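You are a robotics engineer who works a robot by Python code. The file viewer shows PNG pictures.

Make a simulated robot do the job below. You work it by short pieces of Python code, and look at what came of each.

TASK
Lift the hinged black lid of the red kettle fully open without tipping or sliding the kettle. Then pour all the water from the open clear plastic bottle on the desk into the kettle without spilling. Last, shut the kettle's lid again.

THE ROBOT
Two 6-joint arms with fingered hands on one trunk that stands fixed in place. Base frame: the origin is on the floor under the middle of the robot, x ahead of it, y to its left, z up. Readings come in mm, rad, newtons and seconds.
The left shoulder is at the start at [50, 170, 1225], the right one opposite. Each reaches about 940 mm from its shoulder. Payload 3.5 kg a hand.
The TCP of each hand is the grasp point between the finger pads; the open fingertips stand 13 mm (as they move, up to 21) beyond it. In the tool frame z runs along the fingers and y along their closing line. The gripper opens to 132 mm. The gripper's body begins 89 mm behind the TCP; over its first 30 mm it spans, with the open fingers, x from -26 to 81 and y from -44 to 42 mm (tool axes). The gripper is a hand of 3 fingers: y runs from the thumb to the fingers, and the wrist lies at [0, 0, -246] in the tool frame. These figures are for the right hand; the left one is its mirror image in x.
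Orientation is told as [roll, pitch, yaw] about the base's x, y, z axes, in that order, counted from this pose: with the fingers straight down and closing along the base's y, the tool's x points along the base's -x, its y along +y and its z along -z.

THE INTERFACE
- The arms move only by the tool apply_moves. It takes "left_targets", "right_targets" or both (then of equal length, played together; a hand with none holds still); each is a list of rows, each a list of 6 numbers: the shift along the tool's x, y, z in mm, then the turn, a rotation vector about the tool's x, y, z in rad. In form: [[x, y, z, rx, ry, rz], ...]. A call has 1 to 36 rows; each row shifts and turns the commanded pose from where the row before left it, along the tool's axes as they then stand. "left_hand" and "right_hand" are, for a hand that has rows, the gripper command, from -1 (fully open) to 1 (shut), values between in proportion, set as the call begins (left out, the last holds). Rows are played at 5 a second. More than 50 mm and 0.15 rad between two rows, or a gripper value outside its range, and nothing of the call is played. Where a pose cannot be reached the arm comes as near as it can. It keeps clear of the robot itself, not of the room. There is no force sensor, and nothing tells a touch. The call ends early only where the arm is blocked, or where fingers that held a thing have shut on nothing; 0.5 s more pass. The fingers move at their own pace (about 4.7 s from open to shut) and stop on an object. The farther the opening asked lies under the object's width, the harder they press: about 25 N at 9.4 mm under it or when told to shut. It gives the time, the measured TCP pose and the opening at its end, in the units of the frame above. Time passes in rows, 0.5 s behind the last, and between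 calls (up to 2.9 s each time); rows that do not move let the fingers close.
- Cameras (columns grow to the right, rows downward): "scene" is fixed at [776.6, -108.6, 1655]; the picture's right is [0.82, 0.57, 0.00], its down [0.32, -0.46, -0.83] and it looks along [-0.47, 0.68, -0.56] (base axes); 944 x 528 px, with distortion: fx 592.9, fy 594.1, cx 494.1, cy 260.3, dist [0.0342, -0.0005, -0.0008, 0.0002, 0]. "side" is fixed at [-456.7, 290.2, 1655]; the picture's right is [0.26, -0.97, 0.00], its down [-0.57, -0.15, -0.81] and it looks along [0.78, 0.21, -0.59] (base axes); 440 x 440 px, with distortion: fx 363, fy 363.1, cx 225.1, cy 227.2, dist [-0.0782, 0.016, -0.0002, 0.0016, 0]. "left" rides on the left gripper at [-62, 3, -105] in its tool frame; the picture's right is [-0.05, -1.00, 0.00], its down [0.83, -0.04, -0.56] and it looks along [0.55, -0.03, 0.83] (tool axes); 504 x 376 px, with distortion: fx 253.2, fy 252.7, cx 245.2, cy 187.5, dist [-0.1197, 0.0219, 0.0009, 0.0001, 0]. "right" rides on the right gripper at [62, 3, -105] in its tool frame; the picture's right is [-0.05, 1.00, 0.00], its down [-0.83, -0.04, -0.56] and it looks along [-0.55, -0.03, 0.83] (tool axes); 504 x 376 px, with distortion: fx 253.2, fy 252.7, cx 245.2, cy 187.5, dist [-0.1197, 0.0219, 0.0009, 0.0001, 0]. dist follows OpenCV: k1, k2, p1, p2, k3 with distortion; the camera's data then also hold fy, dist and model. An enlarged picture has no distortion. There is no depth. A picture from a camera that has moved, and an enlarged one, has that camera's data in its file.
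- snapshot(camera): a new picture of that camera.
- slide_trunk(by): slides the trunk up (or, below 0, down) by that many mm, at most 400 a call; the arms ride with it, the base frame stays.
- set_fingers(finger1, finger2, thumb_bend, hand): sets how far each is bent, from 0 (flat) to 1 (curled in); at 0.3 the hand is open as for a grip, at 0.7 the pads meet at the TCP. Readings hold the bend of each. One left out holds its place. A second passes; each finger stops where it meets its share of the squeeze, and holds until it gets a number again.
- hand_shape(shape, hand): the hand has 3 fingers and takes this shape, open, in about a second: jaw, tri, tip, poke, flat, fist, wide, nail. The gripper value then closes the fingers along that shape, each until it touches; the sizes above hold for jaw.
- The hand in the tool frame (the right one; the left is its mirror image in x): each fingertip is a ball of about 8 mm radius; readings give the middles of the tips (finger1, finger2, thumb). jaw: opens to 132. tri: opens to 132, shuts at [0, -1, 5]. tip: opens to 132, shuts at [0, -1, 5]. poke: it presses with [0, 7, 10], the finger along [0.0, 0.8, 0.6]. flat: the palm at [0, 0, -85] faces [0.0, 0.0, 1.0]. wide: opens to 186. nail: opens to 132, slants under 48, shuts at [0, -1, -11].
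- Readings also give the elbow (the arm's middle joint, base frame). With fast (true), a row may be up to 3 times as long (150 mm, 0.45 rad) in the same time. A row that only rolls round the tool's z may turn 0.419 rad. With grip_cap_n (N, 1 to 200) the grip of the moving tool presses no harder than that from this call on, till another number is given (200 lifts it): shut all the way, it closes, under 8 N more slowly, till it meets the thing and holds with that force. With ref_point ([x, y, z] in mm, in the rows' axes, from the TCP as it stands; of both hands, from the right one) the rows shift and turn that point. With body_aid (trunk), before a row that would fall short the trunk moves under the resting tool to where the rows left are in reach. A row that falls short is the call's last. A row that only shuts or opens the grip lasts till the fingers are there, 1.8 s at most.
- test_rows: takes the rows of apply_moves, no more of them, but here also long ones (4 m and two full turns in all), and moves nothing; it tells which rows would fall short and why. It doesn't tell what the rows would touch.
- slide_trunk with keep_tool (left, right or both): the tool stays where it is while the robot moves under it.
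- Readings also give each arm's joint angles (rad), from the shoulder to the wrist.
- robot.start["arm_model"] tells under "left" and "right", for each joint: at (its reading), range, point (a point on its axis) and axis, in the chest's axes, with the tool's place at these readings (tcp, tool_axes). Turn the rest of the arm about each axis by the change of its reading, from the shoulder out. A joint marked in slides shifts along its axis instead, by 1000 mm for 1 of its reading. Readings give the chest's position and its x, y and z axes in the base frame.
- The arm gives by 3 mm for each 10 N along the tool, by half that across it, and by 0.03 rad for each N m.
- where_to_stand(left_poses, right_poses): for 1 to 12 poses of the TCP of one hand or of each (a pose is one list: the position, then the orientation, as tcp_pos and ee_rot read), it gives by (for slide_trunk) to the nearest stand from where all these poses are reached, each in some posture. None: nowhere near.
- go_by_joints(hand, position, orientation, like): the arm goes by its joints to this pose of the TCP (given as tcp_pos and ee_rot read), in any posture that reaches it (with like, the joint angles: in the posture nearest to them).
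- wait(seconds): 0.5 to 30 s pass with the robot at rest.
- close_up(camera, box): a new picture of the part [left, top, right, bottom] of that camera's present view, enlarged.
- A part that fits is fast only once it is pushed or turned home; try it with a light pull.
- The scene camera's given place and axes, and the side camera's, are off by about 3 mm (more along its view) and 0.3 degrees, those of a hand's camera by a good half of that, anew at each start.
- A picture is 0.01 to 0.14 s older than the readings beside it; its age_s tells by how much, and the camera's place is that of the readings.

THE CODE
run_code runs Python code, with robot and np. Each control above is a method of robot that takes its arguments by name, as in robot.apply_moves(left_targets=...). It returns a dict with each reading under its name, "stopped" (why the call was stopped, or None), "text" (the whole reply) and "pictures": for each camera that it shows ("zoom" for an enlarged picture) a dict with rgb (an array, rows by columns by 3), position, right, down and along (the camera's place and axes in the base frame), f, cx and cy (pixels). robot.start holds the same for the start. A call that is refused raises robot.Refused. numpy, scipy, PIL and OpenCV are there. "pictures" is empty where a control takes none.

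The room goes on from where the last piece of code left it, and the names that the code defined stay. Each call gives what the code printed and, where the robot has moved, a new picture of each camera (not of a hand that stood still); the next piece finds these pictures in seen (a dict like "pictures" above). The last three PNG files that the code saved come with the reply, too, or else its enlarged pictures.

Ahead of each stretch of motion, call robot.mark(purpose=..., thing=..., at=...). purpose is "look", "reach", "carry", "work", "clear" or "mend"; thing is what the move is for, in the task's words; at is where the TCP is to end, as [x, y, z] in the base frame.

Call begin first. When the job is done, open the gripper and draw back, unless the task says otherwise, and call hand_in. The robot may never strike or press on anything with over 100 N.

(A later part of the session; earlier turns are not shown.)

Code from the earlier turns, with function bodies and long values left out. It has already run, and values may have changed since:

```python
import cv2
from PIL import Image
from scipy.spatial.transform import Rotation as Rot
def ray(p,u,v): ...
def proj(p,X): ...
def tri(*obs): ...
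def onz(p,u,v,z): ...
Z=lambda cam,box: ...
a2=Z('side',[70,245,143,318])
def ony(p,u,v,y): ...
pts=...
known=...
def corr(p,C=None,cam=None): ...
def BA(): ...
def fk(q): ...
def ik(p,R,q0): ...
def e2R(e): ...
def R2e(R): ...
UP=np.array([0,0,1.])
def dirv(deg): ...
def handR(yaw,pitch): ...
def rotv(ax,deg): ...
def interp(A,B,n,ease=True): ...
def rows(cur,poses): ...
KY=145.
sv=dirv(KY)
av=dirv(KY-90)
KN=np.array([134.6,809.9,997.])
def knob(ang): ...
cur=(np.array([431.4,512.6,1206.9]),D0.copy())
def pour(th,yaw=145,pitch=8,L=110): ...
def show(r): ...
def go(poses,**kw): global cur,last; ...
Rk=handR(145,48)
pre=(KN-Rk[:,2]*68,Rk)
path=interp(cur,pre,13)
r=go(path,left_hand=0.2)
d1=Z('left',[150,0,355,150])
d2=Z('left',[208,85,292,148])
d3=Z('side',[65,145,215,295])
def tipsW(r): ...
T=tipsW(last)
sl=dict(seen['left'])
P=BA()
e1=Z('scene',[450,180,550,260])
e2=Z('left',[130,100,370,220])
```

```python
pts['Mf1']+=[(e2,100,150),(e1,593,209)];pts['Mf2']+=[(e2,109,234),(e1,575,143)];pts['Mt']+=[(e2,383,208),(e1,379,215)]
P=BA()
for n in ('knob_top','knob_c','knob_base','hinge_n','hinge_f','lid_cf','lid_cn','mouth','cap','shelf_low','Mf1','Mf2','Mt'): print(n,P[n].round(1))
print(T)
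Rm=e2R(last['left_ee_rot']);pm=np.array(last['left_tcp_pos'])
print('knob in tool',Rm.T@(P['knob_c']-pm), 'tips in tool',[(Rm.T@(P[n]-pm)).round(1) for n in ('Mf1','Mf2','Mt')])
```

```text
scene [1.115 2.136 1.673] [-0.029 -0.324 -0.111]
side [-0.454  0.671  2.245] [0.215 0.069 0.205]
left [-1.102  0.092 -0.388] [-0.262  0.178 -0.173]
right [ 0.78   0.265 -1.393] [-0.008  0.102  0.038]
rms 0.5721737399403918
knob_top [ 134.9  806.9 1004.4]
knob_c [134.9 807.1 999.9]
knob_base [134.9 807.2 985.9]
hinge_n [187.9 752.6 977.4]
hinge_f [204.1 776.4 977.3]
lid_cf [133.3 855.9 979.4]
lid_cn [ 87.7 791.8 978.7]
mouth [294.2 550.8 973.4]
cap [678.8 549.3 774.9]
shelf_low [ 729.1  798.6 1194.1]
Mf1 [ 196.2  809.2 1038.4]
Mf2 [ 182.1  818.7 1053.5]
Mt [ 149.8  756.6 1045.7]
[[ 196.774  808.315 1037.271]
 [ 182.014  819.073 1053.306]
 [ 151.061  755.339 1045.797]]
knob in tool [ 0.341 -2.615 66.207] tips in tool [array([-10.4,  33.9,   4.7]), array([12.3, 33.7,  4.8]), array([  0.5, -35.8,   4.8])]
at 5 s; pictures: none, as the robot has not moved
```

```python
KN=P['knob_c'].copy();H=(P['hinge_n']+P['hinge_f'])/2
cur=(cur[0]+np.array([0.8,0.3,1.3]),cur[1])
TIP=np.array([0,-1,4.7])
def lidpose(ang,pitch,up=1.0):
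    R=handR(KY,pitch);g=H+rotv(av,ang)@(KN+UP*up-H)
    return (g-R@TIP-av*1.5,R)
G=lidpose(0,57)
r=go(interp(cur,G,6))
f1=Z('left',[130,70,370,250]);f1['cam']='left';print(proj(corr(f1),[KN]),proj(corr(f1),tipsW(r)))
f2=Z('side',[65,215,165,315]);f2['cam']='side';print(proj(corr(f2),tipsW(r)))
f3=Z('scene',[450,190,550,260]);f3['cam']='scene';print(proj(corr(f3),tipsW(r)))
print((tipsW(r)-KN)@np.stack([sv,av,UP],1))
```

```text
t 6.5 stopped None tcp [137.7, 805.1, 1005.2] cmd [ 136.7  805.2 1004.9] w 51.9
 rot err [-0.     0.001  0.001] tips [[-11.9, 33.5, 4.8], [12.4, 33.9, 5.1], [-0.8, -36.1, 3.6]] bend [0.54, 0.54, 0.54]
 q [1.232, 1.55, 0.0, 0.171, -0.562, -1.405, -0.216] chest [0.1, 0.6, 1224.0]
[[241.438 203.787]] [[ 99.862 154.392]
 [107.929 241.399]
 [388.263 213.668]]
[[125.832 215.235]
 [ 89.542 213.698]
 [158.266 271.668]]
[[548.247 233.42 ]
 [524.687 161.549]
 [312.199 240.147]]
[[-10.744  33.489  -5.276]
 [  9.786  33.871   7.728]
 [ -2.194 -36.117   1.844]]
at 6 s; pictures: scene, left, side, 033_zoom.png, 034_zoom.png, 035_zoom.png
```

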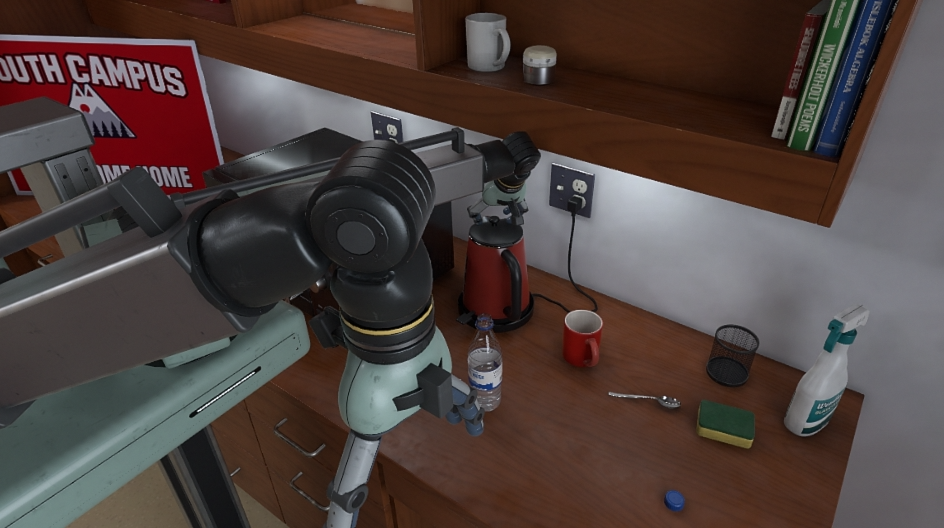

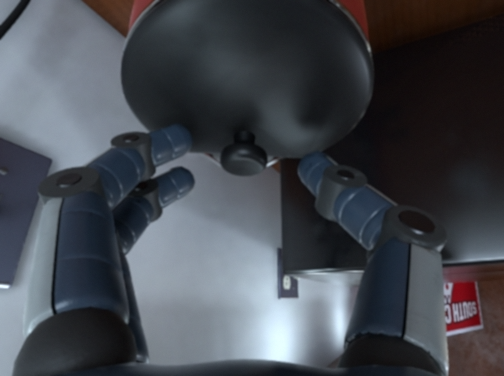

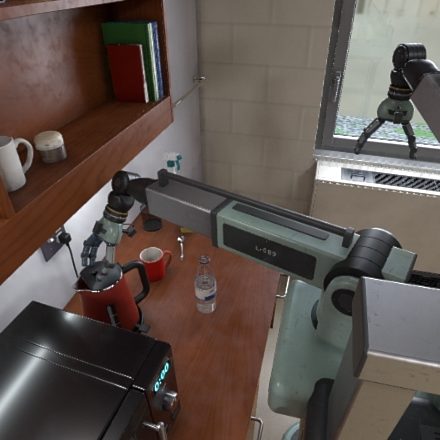

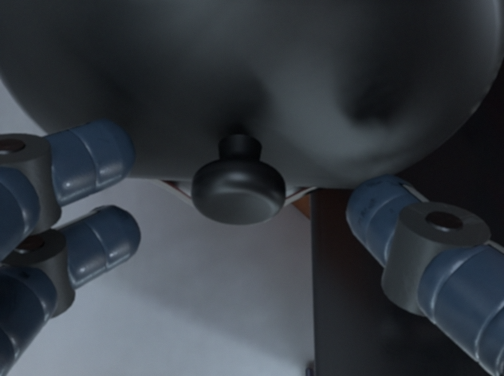

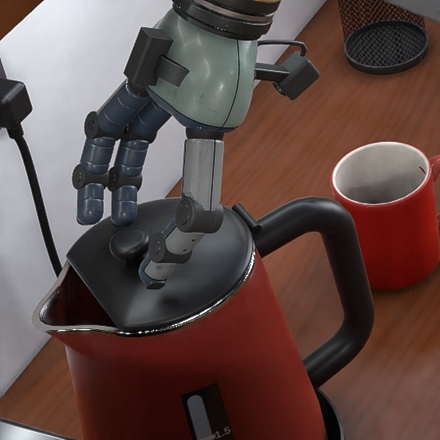

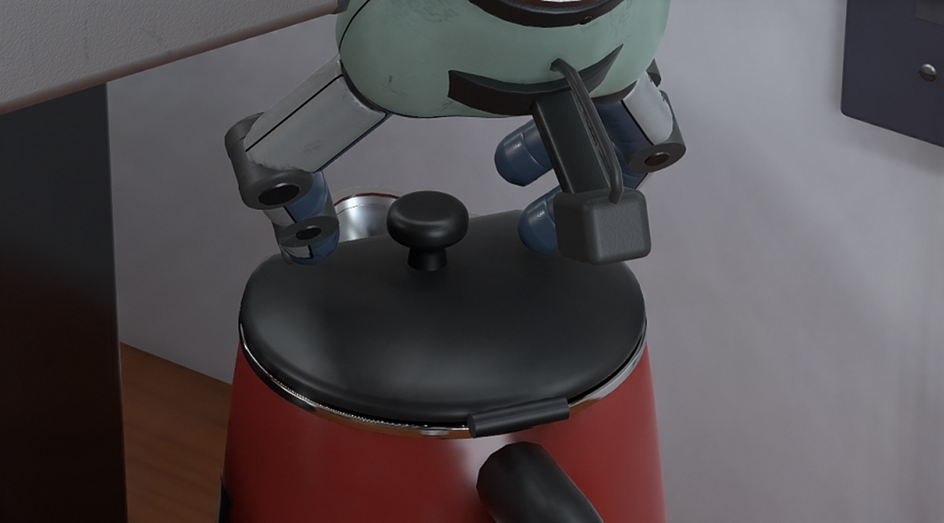

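```python
DG=-UP*1.3+av*0.8+sv*0.8
G=(G[0]+DG,G[1])
r=go([G,G],left_hand=1,grip_cap_n=6)
print(r['text'].split('\n')[0:1])
f1=Z('left',[130,70,370,250]);f1['cam']='left'
f2=Z('side',[65,215,165,315]);f2['cam']='side'
f3=Z('scene',[450,190,550,260]);f3['cam']='scene'
print((tipsW(r)-KN)@np.stack([sv,av,UP],1))
```

```text
t 7.4 stopped None tcp [135.9, 806.4, 1004.2] cmd [ 136.5  806.3 1003.6] w 26.0
 rot err [0.001 0.001 0.001] tips [[-11.7, 22.6, 5.0], [11.6, 22.1, 5.1], [0.1, -21.6, 4.0]] bend [0.61, 0.61, 0.63]
 q [1.234, 1.548, 0.0, 0.173, -0.56, -1.403, -0.216] chest [0.2, 0.5, 1224.0]
['time: 7.4']
[[ -8.275  22.626  -6.306]
 [ 11.307  22.109   6.32 ]
 [  1.031 -21.582   0.969]]
at 8 s; pictures: scene, left, side, 038_zoom.png, 039_zoom.png, 040_zoom.png
```

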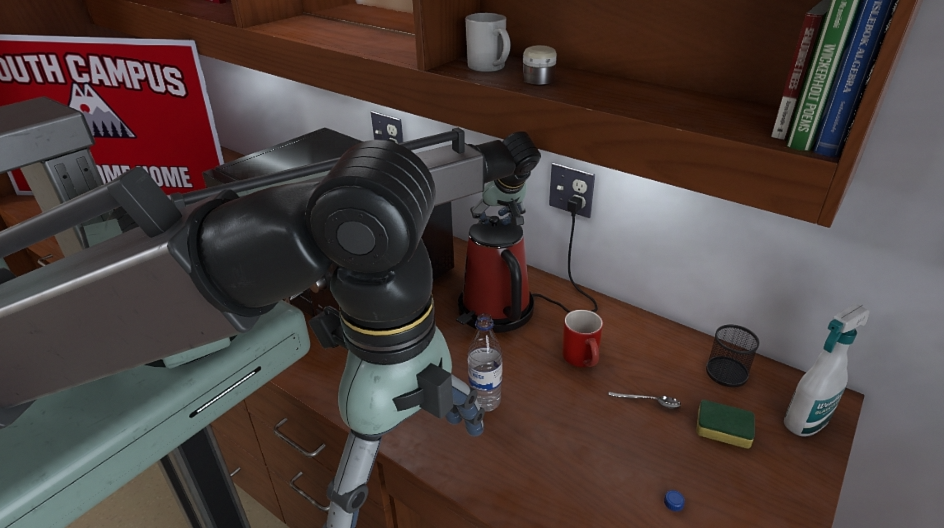

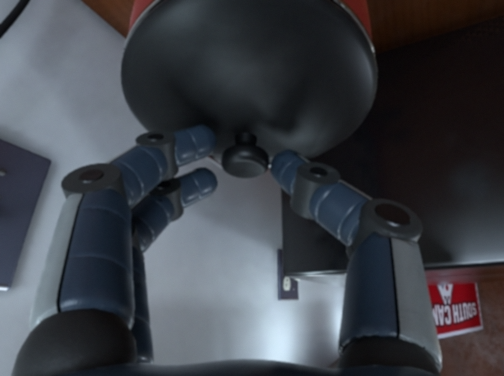

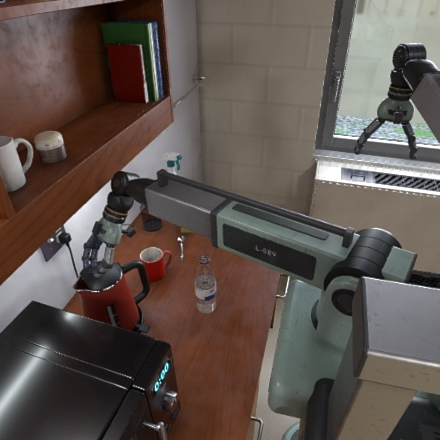

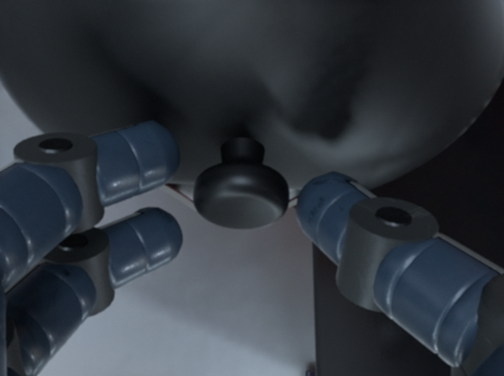

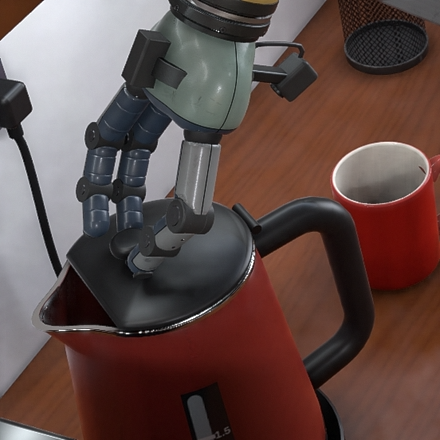

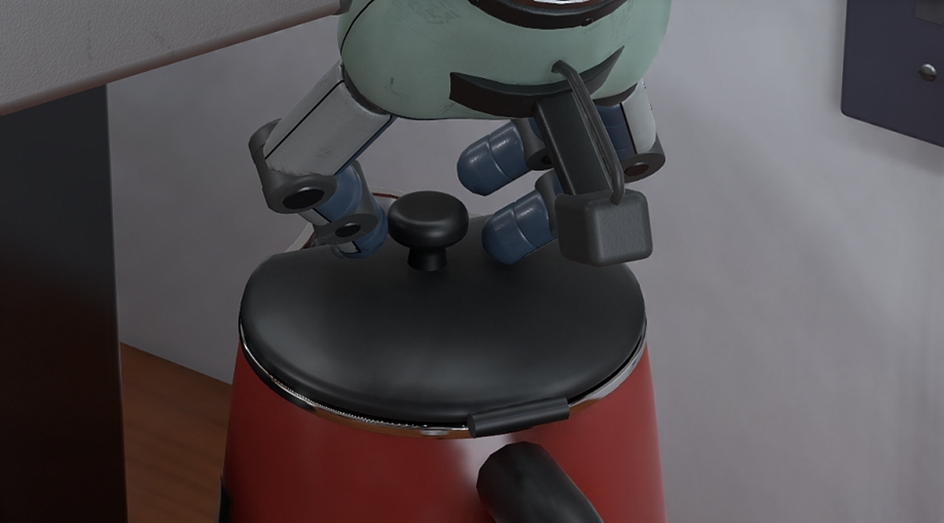

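```python
r=go([G,G,G],left_hand=1,grip_cap_n=6)
f1=Z('left',[130,70,370,250]);f1['cam']='left'
f2=Z('side',[65,215,165,315]);f2['cam']='side'
f3=Z('scene',[450,190,550,260]);f3['cam']='scene'
print((tipsW(r)-KN)@np.stack([sv,av,UP],1))
```

```text
t 8.6 stopped None tcp [136.5, 806.9, 1003.4] cmd [ 136.5  806.3 1003.6] w 14.3
 rot err [ 0.002 -0.001  0.001] tips [[-12.4, 14.5, 6.3], [11.9, 9.8, 4.8], [-0.7, -18.0, 3.3]] bend [0.66, 0.69, 0.64]
 q [1.232, 1.548, 0.0, 0.171, -0.56, -1.401, -0.215] chest [0.2, 0.6, 1224.0]
[[ -8.371  15.312  -8.534]
 [ 11.185  10.552   5.948]
 [ -0.233 -17.22    0.273]]
at 9 s; pictures: scene, left, side, 043_zoom.png, 044_zoom.png, 045_zoom.png
```

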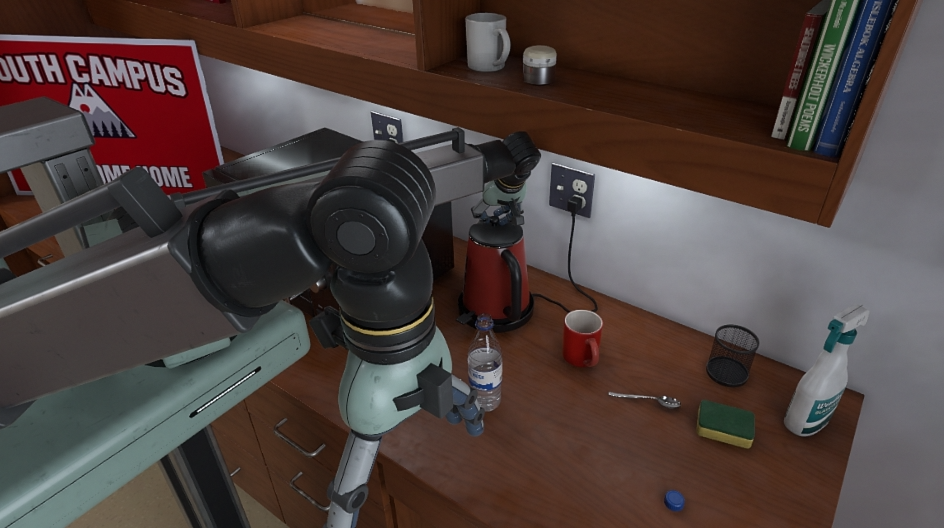

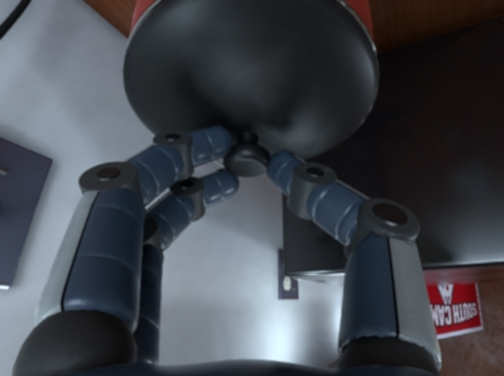

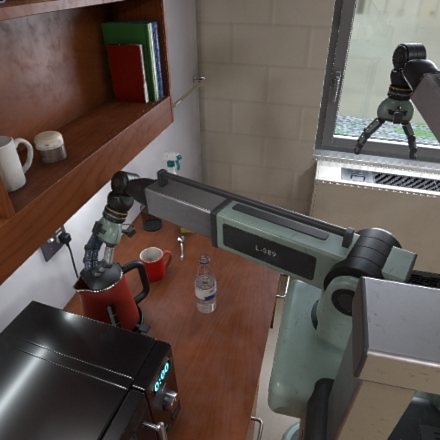

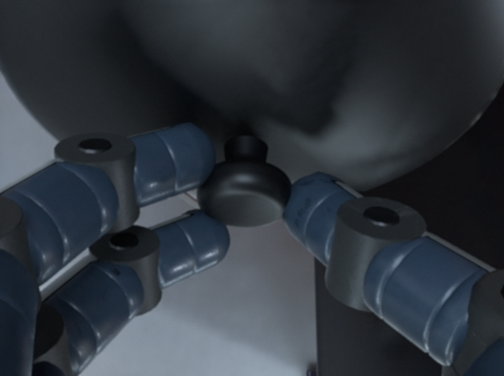

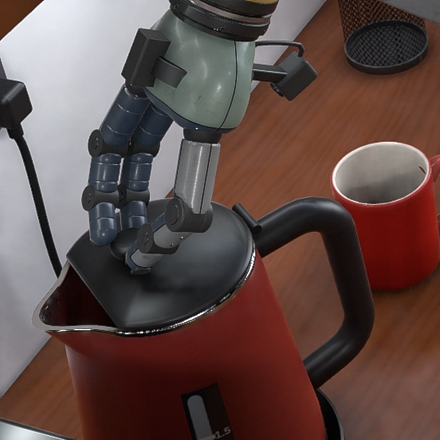

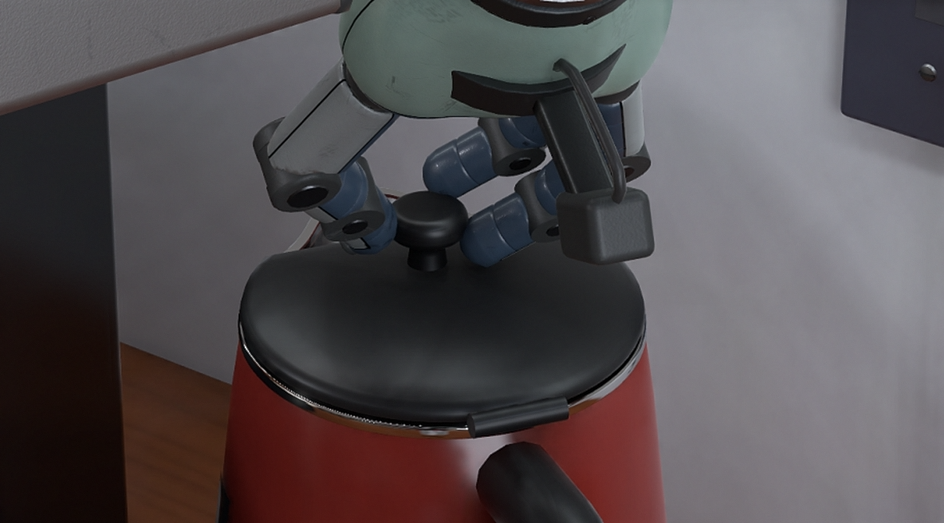

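```python
def onplane(p,u,v,X0,n):
    o,d=ray(corr(p),u,v);return o+d*((X0-o)@n)/(d@n)
KF=np.stack([sv,av,UP],1)
for uv in ((262,240),(320,212),(343,225),(358,325),(320,375)): print('handle',(onplane(f2,*uv,H,av)-H)@KF)
PIV=G[1].T@(KN-G[0]);print(PIV)
def lidpitch(a): return float(np.interp(a,[0,30,45,60,80,100,120],[57,29,18,11,6,4,4]))
def lp(a):
    R=handR(KY,lidpitch(a));return (knob(a)-R@PIV,R)
for a in (0,30,45,60,80,100):
    p,R=lp(a);print(a,'cam corner',((p+R@[-82,0,-100]-H)@KF).round(),'wrist',(p-R[:,2]*246).round())
```

```text
handle [ -6.554  -0.    -22.945]
handle [-49.608  -0.    -23.272]
handle [-64.076  -0.    -43.626]
handle [ -61.522   -0.    -139.385]
handle [ -26.105   -0.    -166.768]
[-0.508 -0.3    4.013]
0 cam corner [-51.   0.  65.] wrist [ 246.  729. 1210.]
30 cam corner [-77.   0.  36.] wrist [ 331.  670. 1156.]
45 cam corner [-87.   0.  23.] wrist [ 361.  649. 1124.]
60 cam corner [-100.    0.   16.] wrist [ 383.  634. 1101.]
80 cam corner [-121.    0.    7.] wrist [ 407.  617. 1081.]
100 cam corner [-145.    0.   -5.] wrist [ 429.  601. 1065.]
at 9 s; pictures: none, as the robot has not moved
```

```python
robot.mark(purpose='work',thing='lid of the red kettle',at=[float(v) for v in lp(95)[0]])
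angs=[1.5,4,7.5,11.5,16,21,26,31,36,41,46,51,56,61,65]
r=go([lp(a) for a in angs])
def look3():
    global f1,f2,f3
    f1=Z('left',[100,20,400,250]);f1['cam']='left'
    f2=Z('side',[65,215,165,315]);f2['cam']='side'
    f3=Z('scene',[430,190,590,350]);f3['cam']='scene'
look3()
```

```text
t 12.4 stopped stopped in row 15 (left hand): the held thing left the tool; the commanded pose is now the measured one tcp [190.4, 767.0, 1055.5] cmd [ 190.2  768.7 1055.5] w 0.5
 rot err [ 0.    -0.003 -0.001] tips [[-11.4, 4.7, 5.3], [11.1, 5.0, 4.3], [-0.4, -11.0, 4.1]] bend [0.71, 0.71, 0.68]
 q [0.932, 1.354, 0.0, 0.162, -1.396, -1.559, 0.222] chest [0.3, 0.4, 1224.0]
time: 12.4
left_tcp_pos: [190.4, 767.0, 1055.5]
left_ee_rot: [0.013, 1.398, -0.599]
left_width: 0.5
left_shape: tip
left_bend: [0.71, 0.71, 0.68]
left_fingertips: [[-11.4, 4.7, 5.3], [11.1, 5.0, 4.3], [-0.4, -11.0, 4.1]]
left_joint angles: [0.932, 1.354, 0.0, 0.162, -1.396, -1.559, 0.222]
left_elbow: [331.3, 547.2, 1119.7]
right_tcp_pos: [550.1, 97.0, 1239.1]
right_ee_rot: [-0.001, -0.001, 0.001]
right_width: 132.0
right_shape: jaw
right_bend: [0.3, 0.3, 0.3]
right_fingertips: [[11.7, 73.3, 5.2], [-12.7, 74.4, 5.1], [-1.1, -75.0, 4.2]]
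right_joint angles: [-0.489, 2.004, 0.0, 0.204, 0.0, -2.004, -1.082]
right_elbow: [469.7, 51.8, 1443.1]
left joints allow a turn about the tool's z of: [3.142, -2.793]
trunk travel left (down, up): [-710.0, 0.0]
chest position: [0.3, 0.4, 1224.0]
chest axes: [[1.0, 0.0, 0.0001], [0.0, 1.0, -0.0009], [-0.0001, 0.0009, 1.0]]
stopped in row 15 (left hand): the held thing left the tool; the commanded pose is now the measured one
at 12 s; pictures: scene, left, side, 048_zoom.png, 049_zoom.png, 050_zoom.png
```

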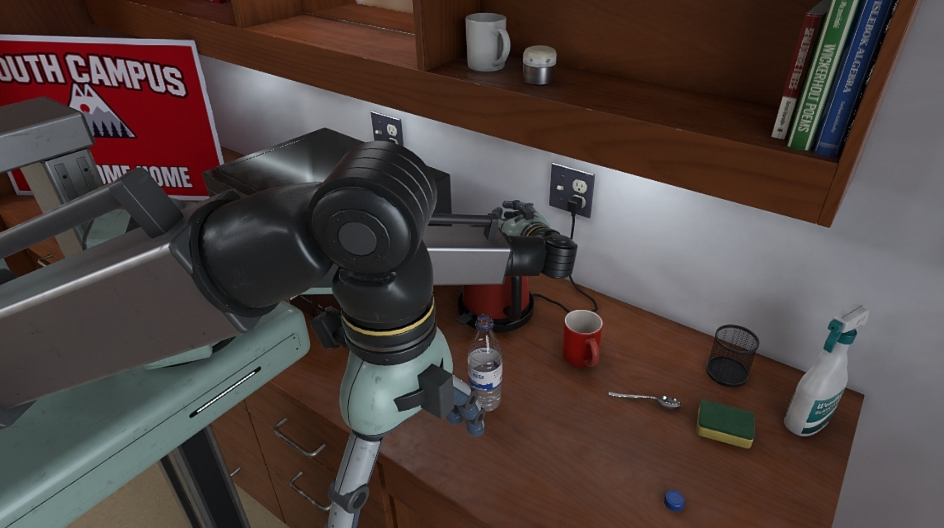

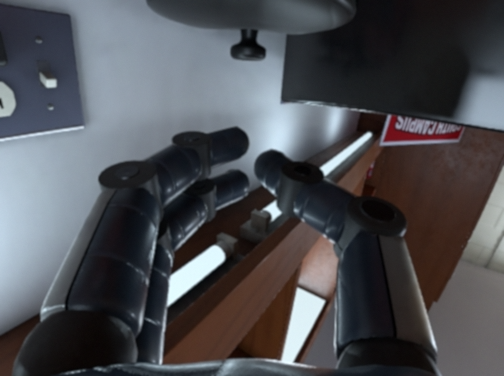

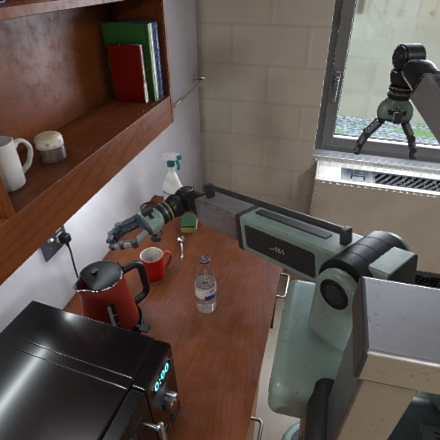

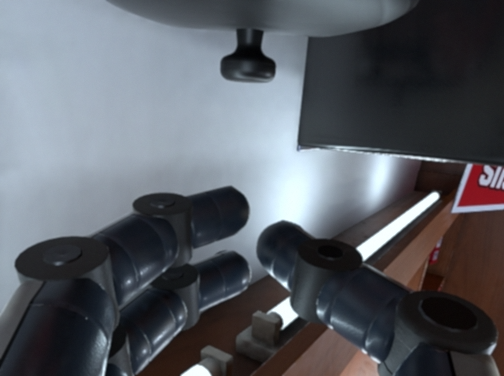

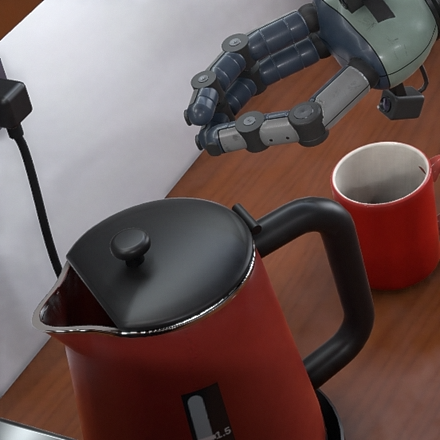

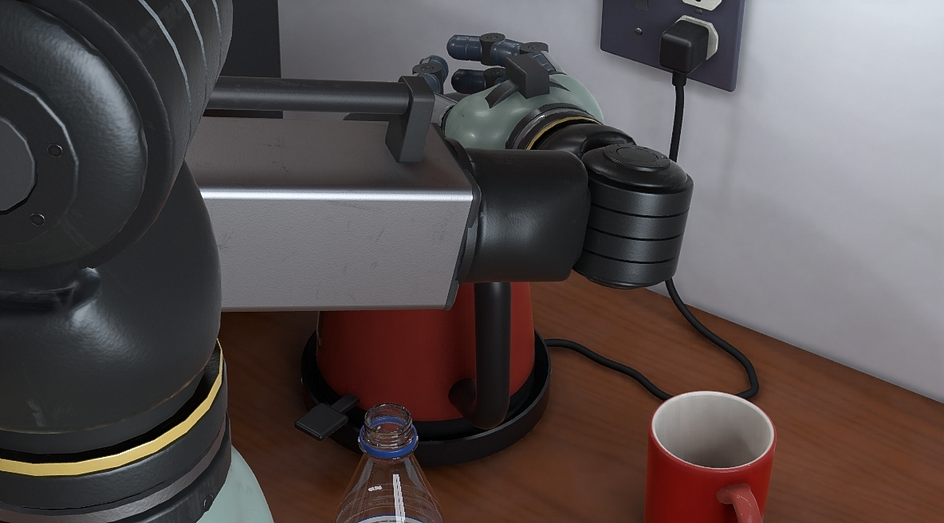

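```python
cur=(np.array(last['left_tcp_pos']),e2R(last['left_ee_rot']))
a2b=Z('side',[70,245,143,318]);a2b['cam']='side'
g1=Z('left',[205,10,289,73]);g1['cam']='left'
print([proj(corr(g1),P[n]) for n in ('knob_top','knob_c','knob_base')],g1['f'],(KN-g1['position'])@g1['along'])
def diffimg(A,B,name,s=1):
    a=A['rgb'].astype(int);b=B['rgb'].astype(int)
    im=np.hstack([a,b,np.clip(128+2*(b-a),0,255)]).astype(np.uint8)
    Image.fromarray(im).resize((im.shape[1]*s,im.shape[0]*s)).save(name)
diffimg(a2,a2b,'d.png')
Image.fromarray(g1['rgb']).save('g1.png')
```

```text
[array([[263.53 , 313.669]]), array([[264.783, 272.518]]), array([[271.343, 137.245]])] 1313.8 160.10270693153618
at 12 s; pictures: d.png, g1.png
```

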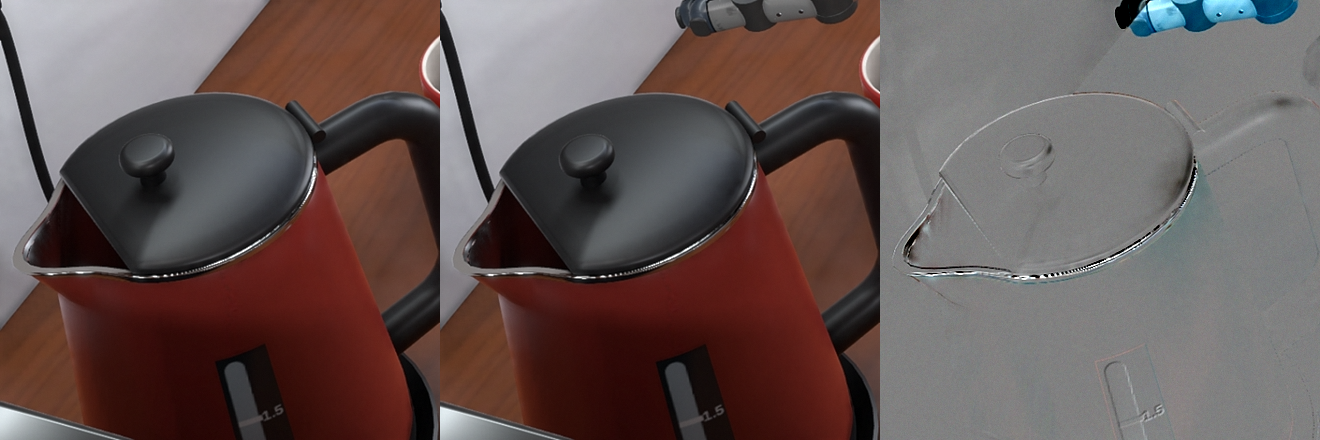

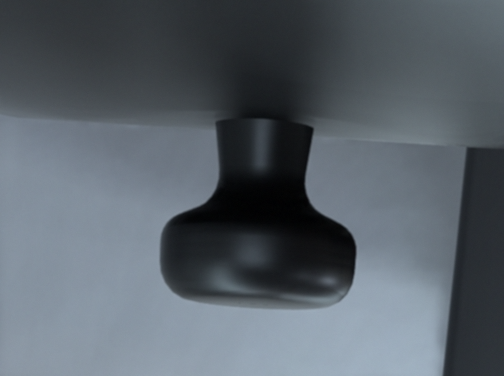

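```python
pts['knob_top'].append((g1,257,303));pts['knob_c'].append((g1,259,256));pts['knob_base'].append((g1,265,122))
P=BA()
for n in ('knob_top','knob_c','knob_base','hinge_n','hinge_f','mouth','shelf_low'): print(n,P[n].round(1))
KN=np.array([135.0,807.9,998.3]);H=np.array([196.2,765.2,975.8])
TIP=np.array([0,-1,4.7])
def lidpitch(a): return float(np.interp(a,[0,20,40,60,80,100,115],[73,58,44,30,15,1,-6]))
def lidR(pitch,beta=6):
    R=handR(KY,pitch)
    Rb=R@rotv([1,0,0],-beta)
    return Rb
def lp(a,pitch=None,dz=-3.2):
    R=lidR(lidpitch(a) if pitch is None else pitch)
    g=H+rotv(av,a)@(KN+UP*dz-av*0.8-H)
    return (g-R@TIP,R)
p,R=lp(0);print('wrist',p-246*R[:,2])
print((p+np.array([[-12,15,5],[12,15,5],[0,-19,4]])@R.T-KN)@KF)
q=np.array(last['left_joint angles'])
for a in (60,40,20,0,20,40,60,80,100,115):
    p,R=lp(a);q=ik(p,R,q);print(a,'cam',((p+R@[-82,0,-100]-H)@KF).round(),'wrist',(p-R[:,2]*246).round(),q)
ts=np.linspace(0,1,14)[1:];ts=0.4*ts+0.6*(3*ts**2-2*ts**3)
path=[]
for t,(pp,RR) in zip(ts,interp(cur,lp(0),13)):
    g=H+rotv(av,65*(1-t))@(KN-UP*3.2*t-av*0.8-H);path.append((g-RR@TIP,RR))
print('max wrist y',max((p-246*R[:,2])[1] for p,R in path));print(np.array(rows(cur,path)))
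```

```text
scene [1.075 1.993 1.37 ] [-0.039 -0.324 -0.104]
side [-0.347  0.564  1.06 ] [0.189 0.05  0.194]
left [-1.118 -0.102  0.5  ] [-0.273  0.136 -0.164]
right [ 0.733  0.18  -1.364] [-0.001  0.097  0.031]
rms 0.5972594010895709
knob_top [ 134.5  807.8 1003.7]
knob_c [134.4 808.  999. ]
knob_base [134.5 808.1 985. ]
hinge_n [187.4 753.1 977.1]
hinge_f [203.5 776.9 976.9]
mouth [294.  551.1 972.9]
shelf_low [ 729.2  799.2 1193.8]
wrist [ 179.819  744.764 1233.632]
[[-11.877  15.144  -5.394]
 [ 11.074  15.144   1.623]
 [  0.347 -18.775  -4.334]]
60 cam [-111.  -11.   55.] wrist [ 341.  632. 1175.] [ 1.008  1.479  0.     0.129 -1.057 -1.379  0.056]
40 cam [-87. -11.  76.] wrist [ 292.  667. 1212.] [ 1.118  1.547  0.     0.133 -0.788 -1.337 -0.096]
20 cam [-61. -11.  89.] wrist [ 237.  704. 1231.] [ 1.234  1.582  0.     0.147 -0.515 -1.335 -0.244]
0 cam [-34. -11.  95.] wrist [ 180.  745. 1234.] [ 1.349  1.586  0.     0.17  -0.236 -1.377 -0.383]
20 cam [-61. -11.  89.] wrist [ 237.  704. 1231.] [ 1.234  1.582  0.     0.147 -0.515 -1.335 -0.244]
40 cam [-87. -11.  76.] wrist [ 292.  667. 1212.] [ 1.118  1.547  0.     0.133 -0.788 -1.337 -0.096]
60 cam [-111.  -11.   55.] wrist [ 341.  632. 1175.] [ 1.008  1.479  0.     0.129 -1.057 -1.379  0.056]
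80 cam [-128.  -11.   25.] wrist [ 384.  602. 1117.] [ 0.914  1.376  0.     0.137 -1.326 -1.462  0.201]
100 cam [-138.  -11.  -10.] wrist [ 412.  582. 1050.] [ 0.851  1.263  0.     0.156 -1.553 -1.569  0.309]
115 cam [-144.  -11.  -33.] wrist [ 425.  573. 1009.] [ 0.823  1.197  0.     0.172 -1.656 -1.638  0.357]
max wrist y 744.7642412786506
[[-1.374  1.891  4.764 -0.004 -0.052 -0.003]
 [ 0.261 -0.059  5.388 -0.006 -0.068 -0.004]
 [ 0.245 -0.114  6.733 -0.007 -0.082 -0.004]
 [ 0.184 -0.19   7.773 -0.008 -0.092 -0.005]
 [ 0.09  -0.284  8.508 -0.008 -0.1   -0.005]
 [-0.02  -0.387  8.939 -0.009 -0.104 -0.005]
 [-0.128 -0.488  9.068 -0.009 -0.106 -0.005]
 [-0.217 -0.573  8.898 -0.009 -0.104 -0.005]
 [-0.27  -0.63   8.432 -0.008 -0.1   -0.005]
 [-0.277 -0.647  7.675 -0.008 -0.092 -0.005]
 [-0.236 -0.616  6.629 -0.007 -0.082 -0.004]
 [-0.154 -0.531  5.296 -0.006 -0.068 -0.004]
 [-0.051 -0.391  3.673 -0.004 -0.052 -0.003]]
at 12 s; pictures: none, as the robot has not moved
```

```python
KN=np.array([134.6,808.0,998.4]);H=np.array([195.7,765.0,976.1])
path=[(p+np.array([-.4,.1,.1]),R) for p,R in path]
robot.mark(purpose='mend',thing='lid of the red kettle',at=[float(v) for v in lp(0)[0]])
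r=go(path,left_hand=0.38,grip_cap_n=10)
def look3():
    global f1,f2,f3
    f1=Z('left',[130,70,370,250]);f1['cam']='left'
    f2=Z('side',[65,215,165,315]);f2['cam']='side'
    f3=Z('scene',[450,190,550,260]);f3['cam']='scene'
look3()
print((tipsW(r)-KN)@KF)
for f in (f1,f2,f3): print(proj(corr(f),np.vstack([tipsW(r),KN])).round())
```

```text
t 15.5 stopped None tcp [134.8, 806.3, 1002.4] cmd [135.6 807.  999.8] w 41.7
 rot err [ 0.001 -0.    -0.004] tips [[-12.4, 27.8, 4.9], [12.6, 28.8, 4.8], [-0.1, -28.9, 4.0]] bend [0.58, 0.58, 0.57]
 q [1.347, 1.592, 0.0, 0.168, -0.237, -1.381, -0.387] chest [-0.0, 0.6, 1224.0]
[[-12.519  26.849  -1.476]
 [ 11.323  27.908   6.037]
 [  0.913 -29.586  -2.756]]
[[130. 161.]
 [133. 250.]
 [362. 220.]
 [243. 214.]]
[[132. 216.]
 [ 92. 223.]
 [150. 275.]
 [130. 245.]]
[[530. 232.]
 [505. 170.]
 [332. 248.]
 [429. 223.]]
at 15 s; pictures: scene, left, side, 055_zoom.png, 056_zoom.png, 057_zoom.png
```

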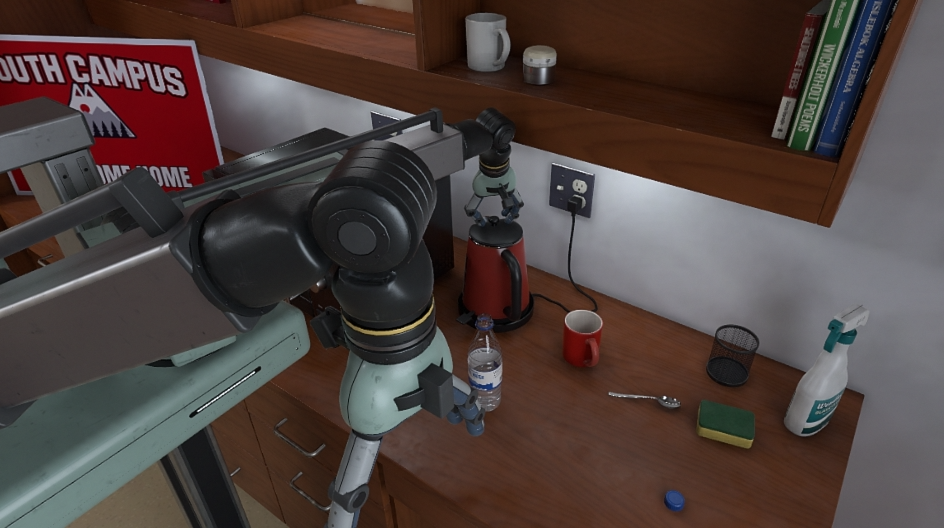

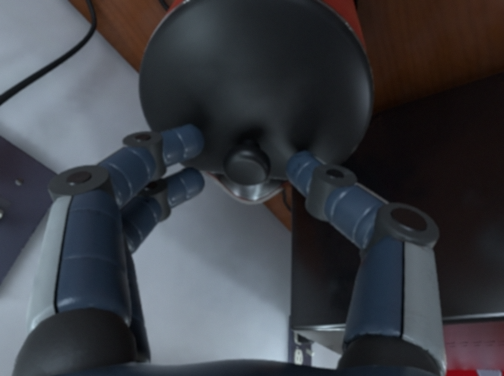

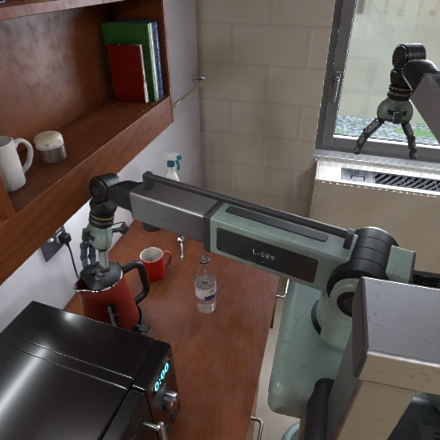

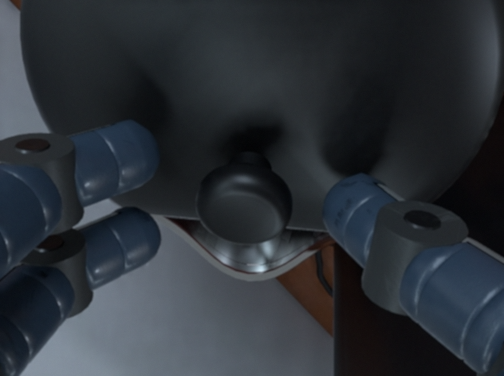

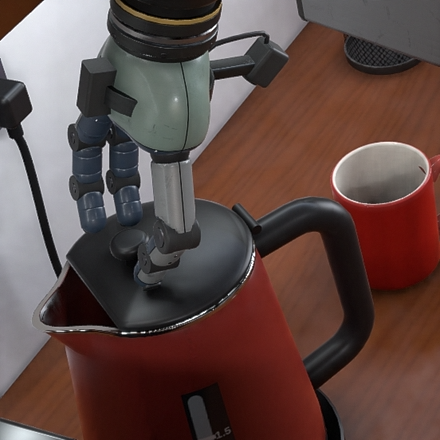

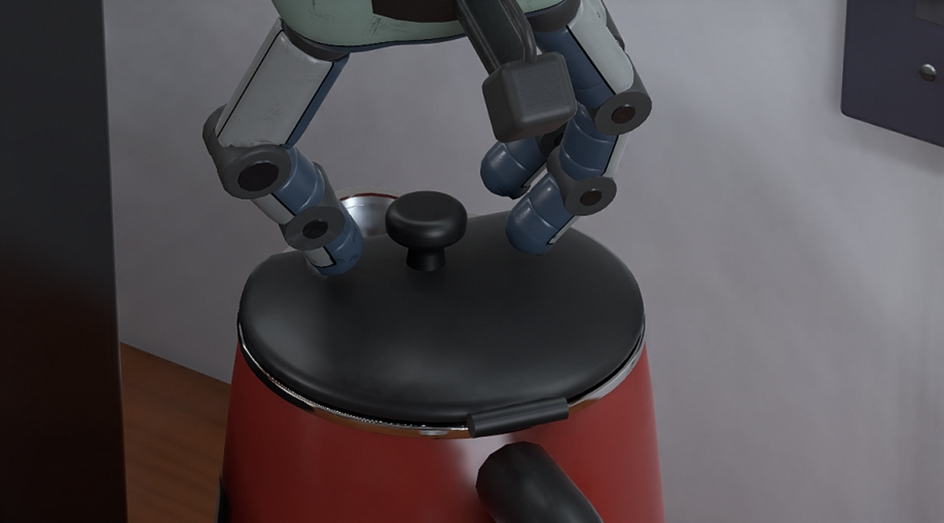

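```python
sn=robot.snapshot(camera='left');print(sn['text'])
def campose(p):
    # tool pose from the hand camera's given pose
    M=np.stack([p['right'],p['down'],p['along']],1);R=M@CT[1].T
    return np.array(p['position'])-R@CT[0],R
Rm=e2R(last['left_ee_rot']);pm=np.array(last['left_tcp_pos'])
CT=(Rm.T@(f1['position']-pm),Rm.T@np.stack([f1['right'],f1['down'],f1['along']],1));print(CT)
print(campose(sn['pictures']['left'])[0],campose(seen['left'])[0])
f3o=f3;look3();diffimg(f3o,f3,'d.png')
```

```text
taken
(array([ -62.804,    3.636, -104.235]), array([[-0.051,  0.831,  0.554],
       [-0.999, -0.042, -0.029],
       [-0.001, -0.555,  0.832]]))
[ 134.798  806.308 1002.403] [ 134.798  806.308 1002.403]
at 15 s; pictures: none, as the robot has not moved
```

```python
cur=(np.array([135.0,806.5,1002.3]),cur[1])
G=(np.array([135.3,806.3,999.6]),cur[1])
r=go([G]*6,left_hand=1,grip_cap_n=10)
look3()
print((tipsW(r)-KN)@KF)
for f in (f1,f2,f3): print(proj(corr(f),np.vstack([tipsW(r),KN])).round())
```

```text
t 17.2 stopped None tcp [135.8, 809.4, 1002.5] cmd [135.3 806.3 999.6] w 15.2
 rot err [ 0.007 -0.002 -0.001] tips [[-12.3, 13.7, 5.9], [12.1, 13.2, 6.0], [0.4, -21.7, 3.6]] bend [0.67, 0.67, 0.63]
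 q [1.349, 1.59, 0.0, 0.168, -0.234, -1.374, -0.384] chest [0.2, 0.4, 1224.1]
[[-10.646  16.118  -3.663]
 [ 12.717  15.612   3.376]
 [  1.952 -19.328  -1.519]]
[[185. 163.]
 [188. 248.]
 [326. 221.]
 [249. 212.]]
[[137. 229.]
 [ 99. 237.]
 [141. 265.]
 [130. 245.]]
[[493. 242.]
 [464. 183.]
 [364. 236.]
 [429. 223.]]
at 17 s; pictures: scene, left, side, 064_zoom.png, 065_zoom.png, 066_zoom.png
```

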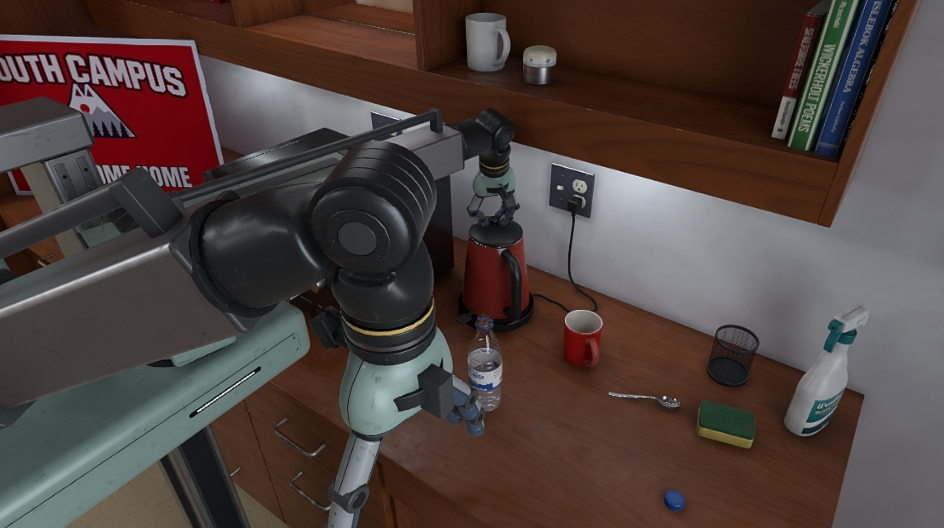

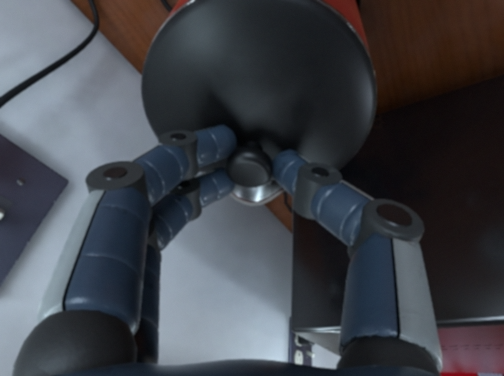

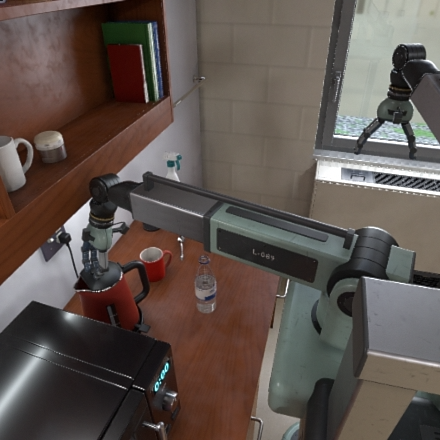

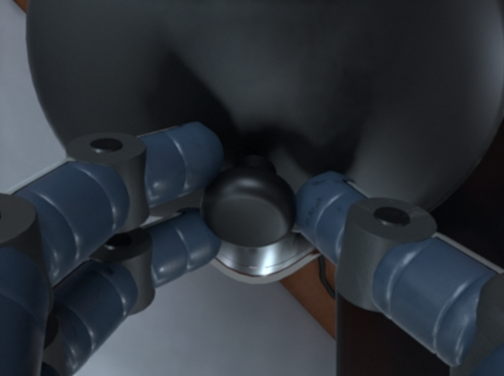

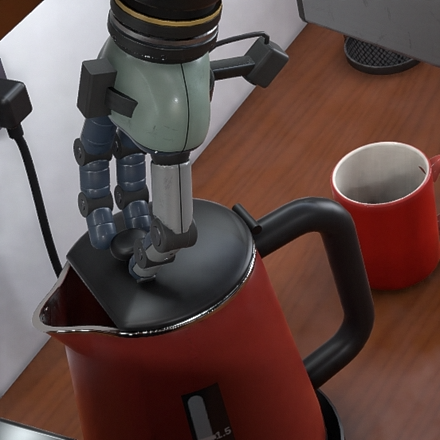

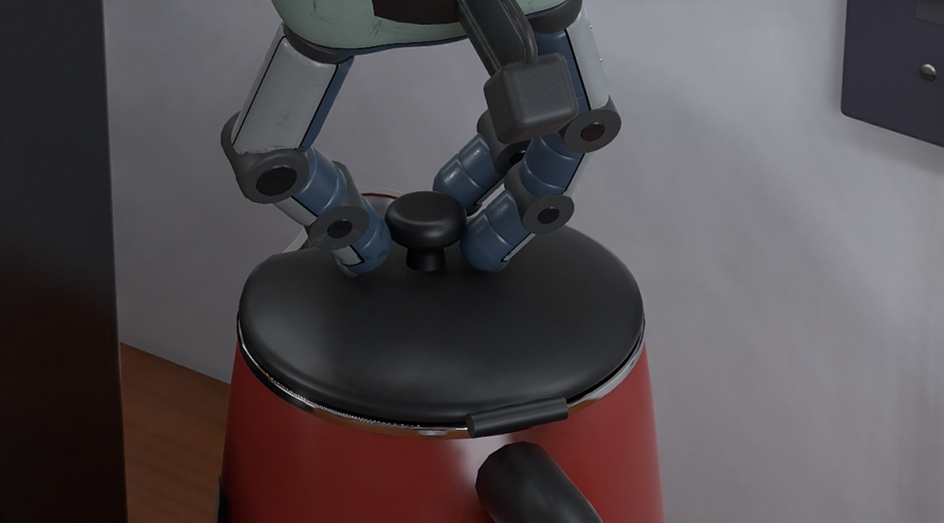

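```python
cur=(np.array([135.9,806.8,997.4]),cur[1])   # the aim as tracked before the lid contact
G0=(np.array([135.9,807.6,1001.2]),cur[1])
PIV=G0[1].T@(KN-G0[0]);print(PIV)
def lp(a,pitch=None):
    R=lidR(lidpitch(a) if pitch is None else pitch)
    return (knob(a)-R@PIV,R)
robot.mark(purpose='work',thing='lid of the red kettle',at=[float(v) for v in lp(95)[0]])
r=go([G0]*4+[lp(a) for a in (1,2.5,4.5,7,9.5,12)])
look3()
print((tipsW(r)-knob(12))@rotv(av,12)@KF)
for f in (f1,f2,f3): print(proj(corr(f),np.vstack([tipsW(r),knob(12)])).round())
```

```text
[ 0.419 -0.735  2.996]
t 19.7 stopped None tcp [142.4, 804.4, 1015.8] cmd [ 141.4  803.8 1016. ] w 14.1
 rot err [-0.003  0.001 -0.004] tips [[-12.5, 10.8, 6.1], [13.0, 11.4, 5.4], [-0.1, -20.4, 4.1]] bend [0.68, 0.68, 0.63]
 q [1.279, 1.593, 0.0, 0.155, -0.4, -1.354, -0.307] chest [0.2, 0.6, 1224.0]
[[-12.635  12.838  -5.079]
 [ 11.927  13.481   1.806]
 [ -0.166 -18.344  -3.244]]
[[205. 153.]
 [202. 244.]
 [329. 209.]
 [255. 211.]]
[[146. 213.]
 [106. 214.]
 [148. 242.]
 [135. 223.]]
[[491. 222.]
 [466. 149.]
 [376. 208.]
 [436. 188.]]
at 20 s; pictures: scene, left, side, 069_zoom.png, 070_zoom.png, 071_zoom.png
```

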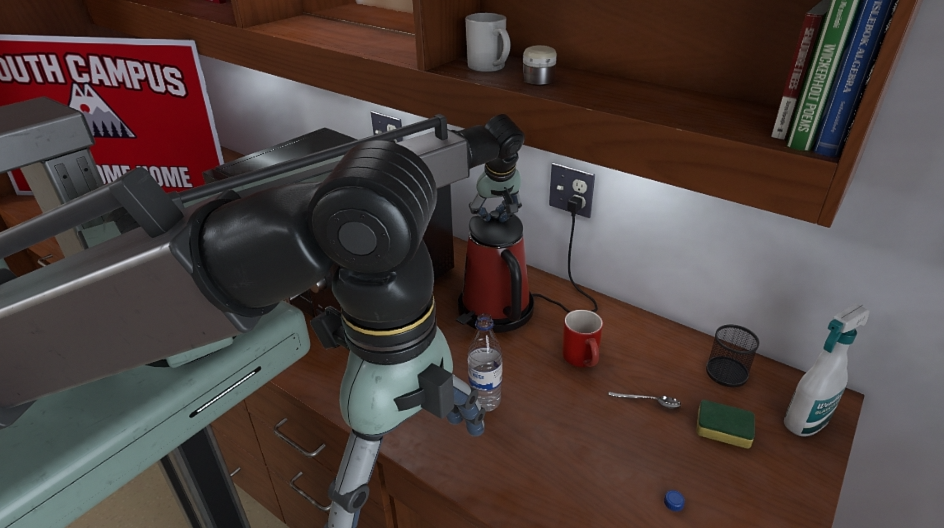

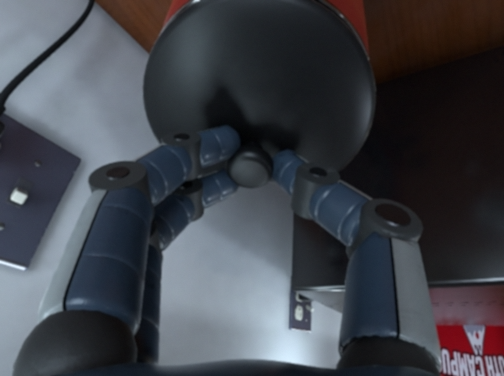

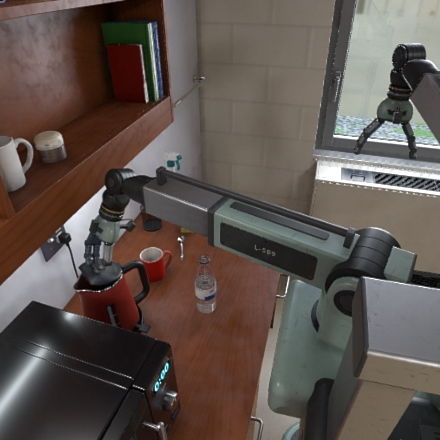

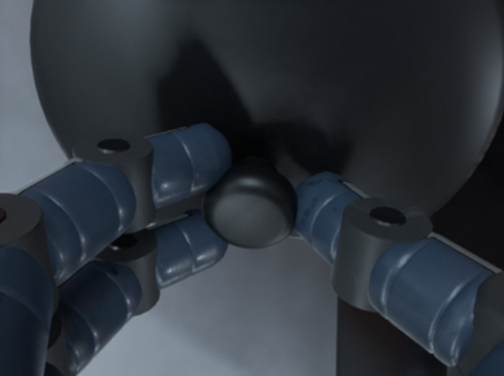

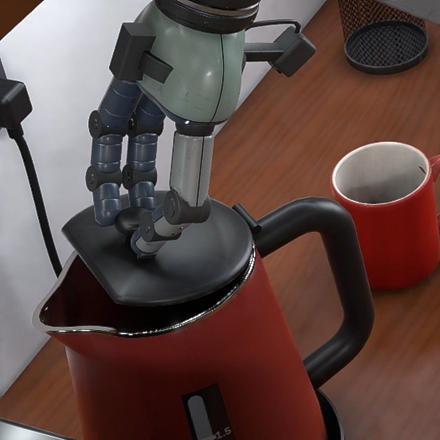

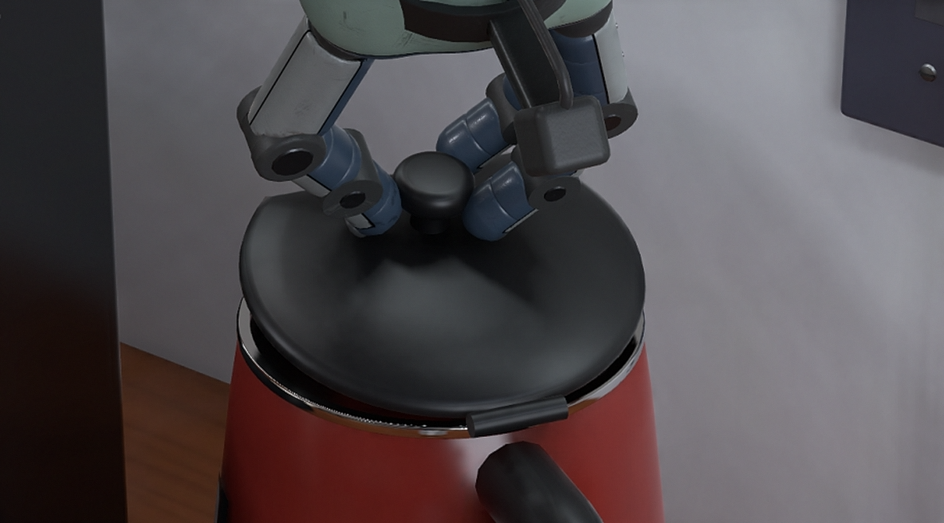

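```python
ref2=f2
r=go([lp(a) for a in (14.5,18,22,27,32,37,42,47,52,57,62,67,71.5,75.5,79,82)])
def lookL(a):
    global f1,f2,f3
    f1=Z('left',[130,70,370,250]);f1['cam']='left'
    f2=Z('side',[65,215,165,315]);f2['cam']='side'
    f3=Z('scene',[440,175,560,255]);f3['cam']='scene'
    print((tipsW(last)-knob(a))@rotv(av,a)@KF)
    for f in (f1,f2,f3): print(proj(corr(f),[H+rotv(av,a)@(X-H) for X in (KN,P['lid_cn'],P['lid_cf'])]).round())
    print('kettle shift px',kshift(ref2,f2))
def kshift(A,B):
    out=[]
    for (x0,y0,x1,y1) in ((25,305,110,350),(175,375,245,440),(275,190,335,240)):
        a=cv2.cvtColor(A['rgb'][y0:y1,x0:x1],cv2.COLOR_RGB2GRAY).astype(np.float32);b=cv2.cvtColor(B['rgb'][y0:y1,x0:x1],cv2.COLOR_RGB2GRAY).astype(np.float32)
        try:
            cc,W=cv2.findTransformECC(a,b,np.eye(2,3,dtype=np.float32),cv2.MOTION_TRANSLATION);out.append((W[:,2].round(1).tolist(),round(cc,2)))
        except Exception as e: out.append(None)
    return out
lookL(82)
```

```text
t 23.4 stopped None tcp [207.5, 759.0, 1052.8] cmd [ 208.1  757.  1053.5] w 13.7
 rot err [-0.005 -0.002  0.   ] tips [[-12.5, 10.8, 6.1], [11.9, 10.4, 6.4], [-0.1, -20.6, 3.7]] bend [0.68, 0.69, 0.63]
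 q [0.904, 1.368, 0.0, 0.138, -1.347, -1.475, 0.209] chest [0.3, 2.1, 1223.9]
[[-13.551  13.019  -2.29 ]
 [ 10.688  12.711  -5.116]
 [ -1.229 -18.43   -4.425]]
[[247. 218.]
 [378. 293.]
 [122. 265.]]
[[243. 119.]
 [229. 132.]
 [172.  72.]]
[[530. 272.]
 [380. 182.]
 [619. 142.]]
kettle shift px [([12.600000381469727, -0.30000001192092896], 0.88), ([0.4000000059604645, -0.10000000149011612], 0.99), ([0.4000000059604645, -0.20000000298023224], 0.99)]
at 23 s; pictures: scene, left, side, 074_zoom.png, 075_zoom.png, 076_zoom.png
```

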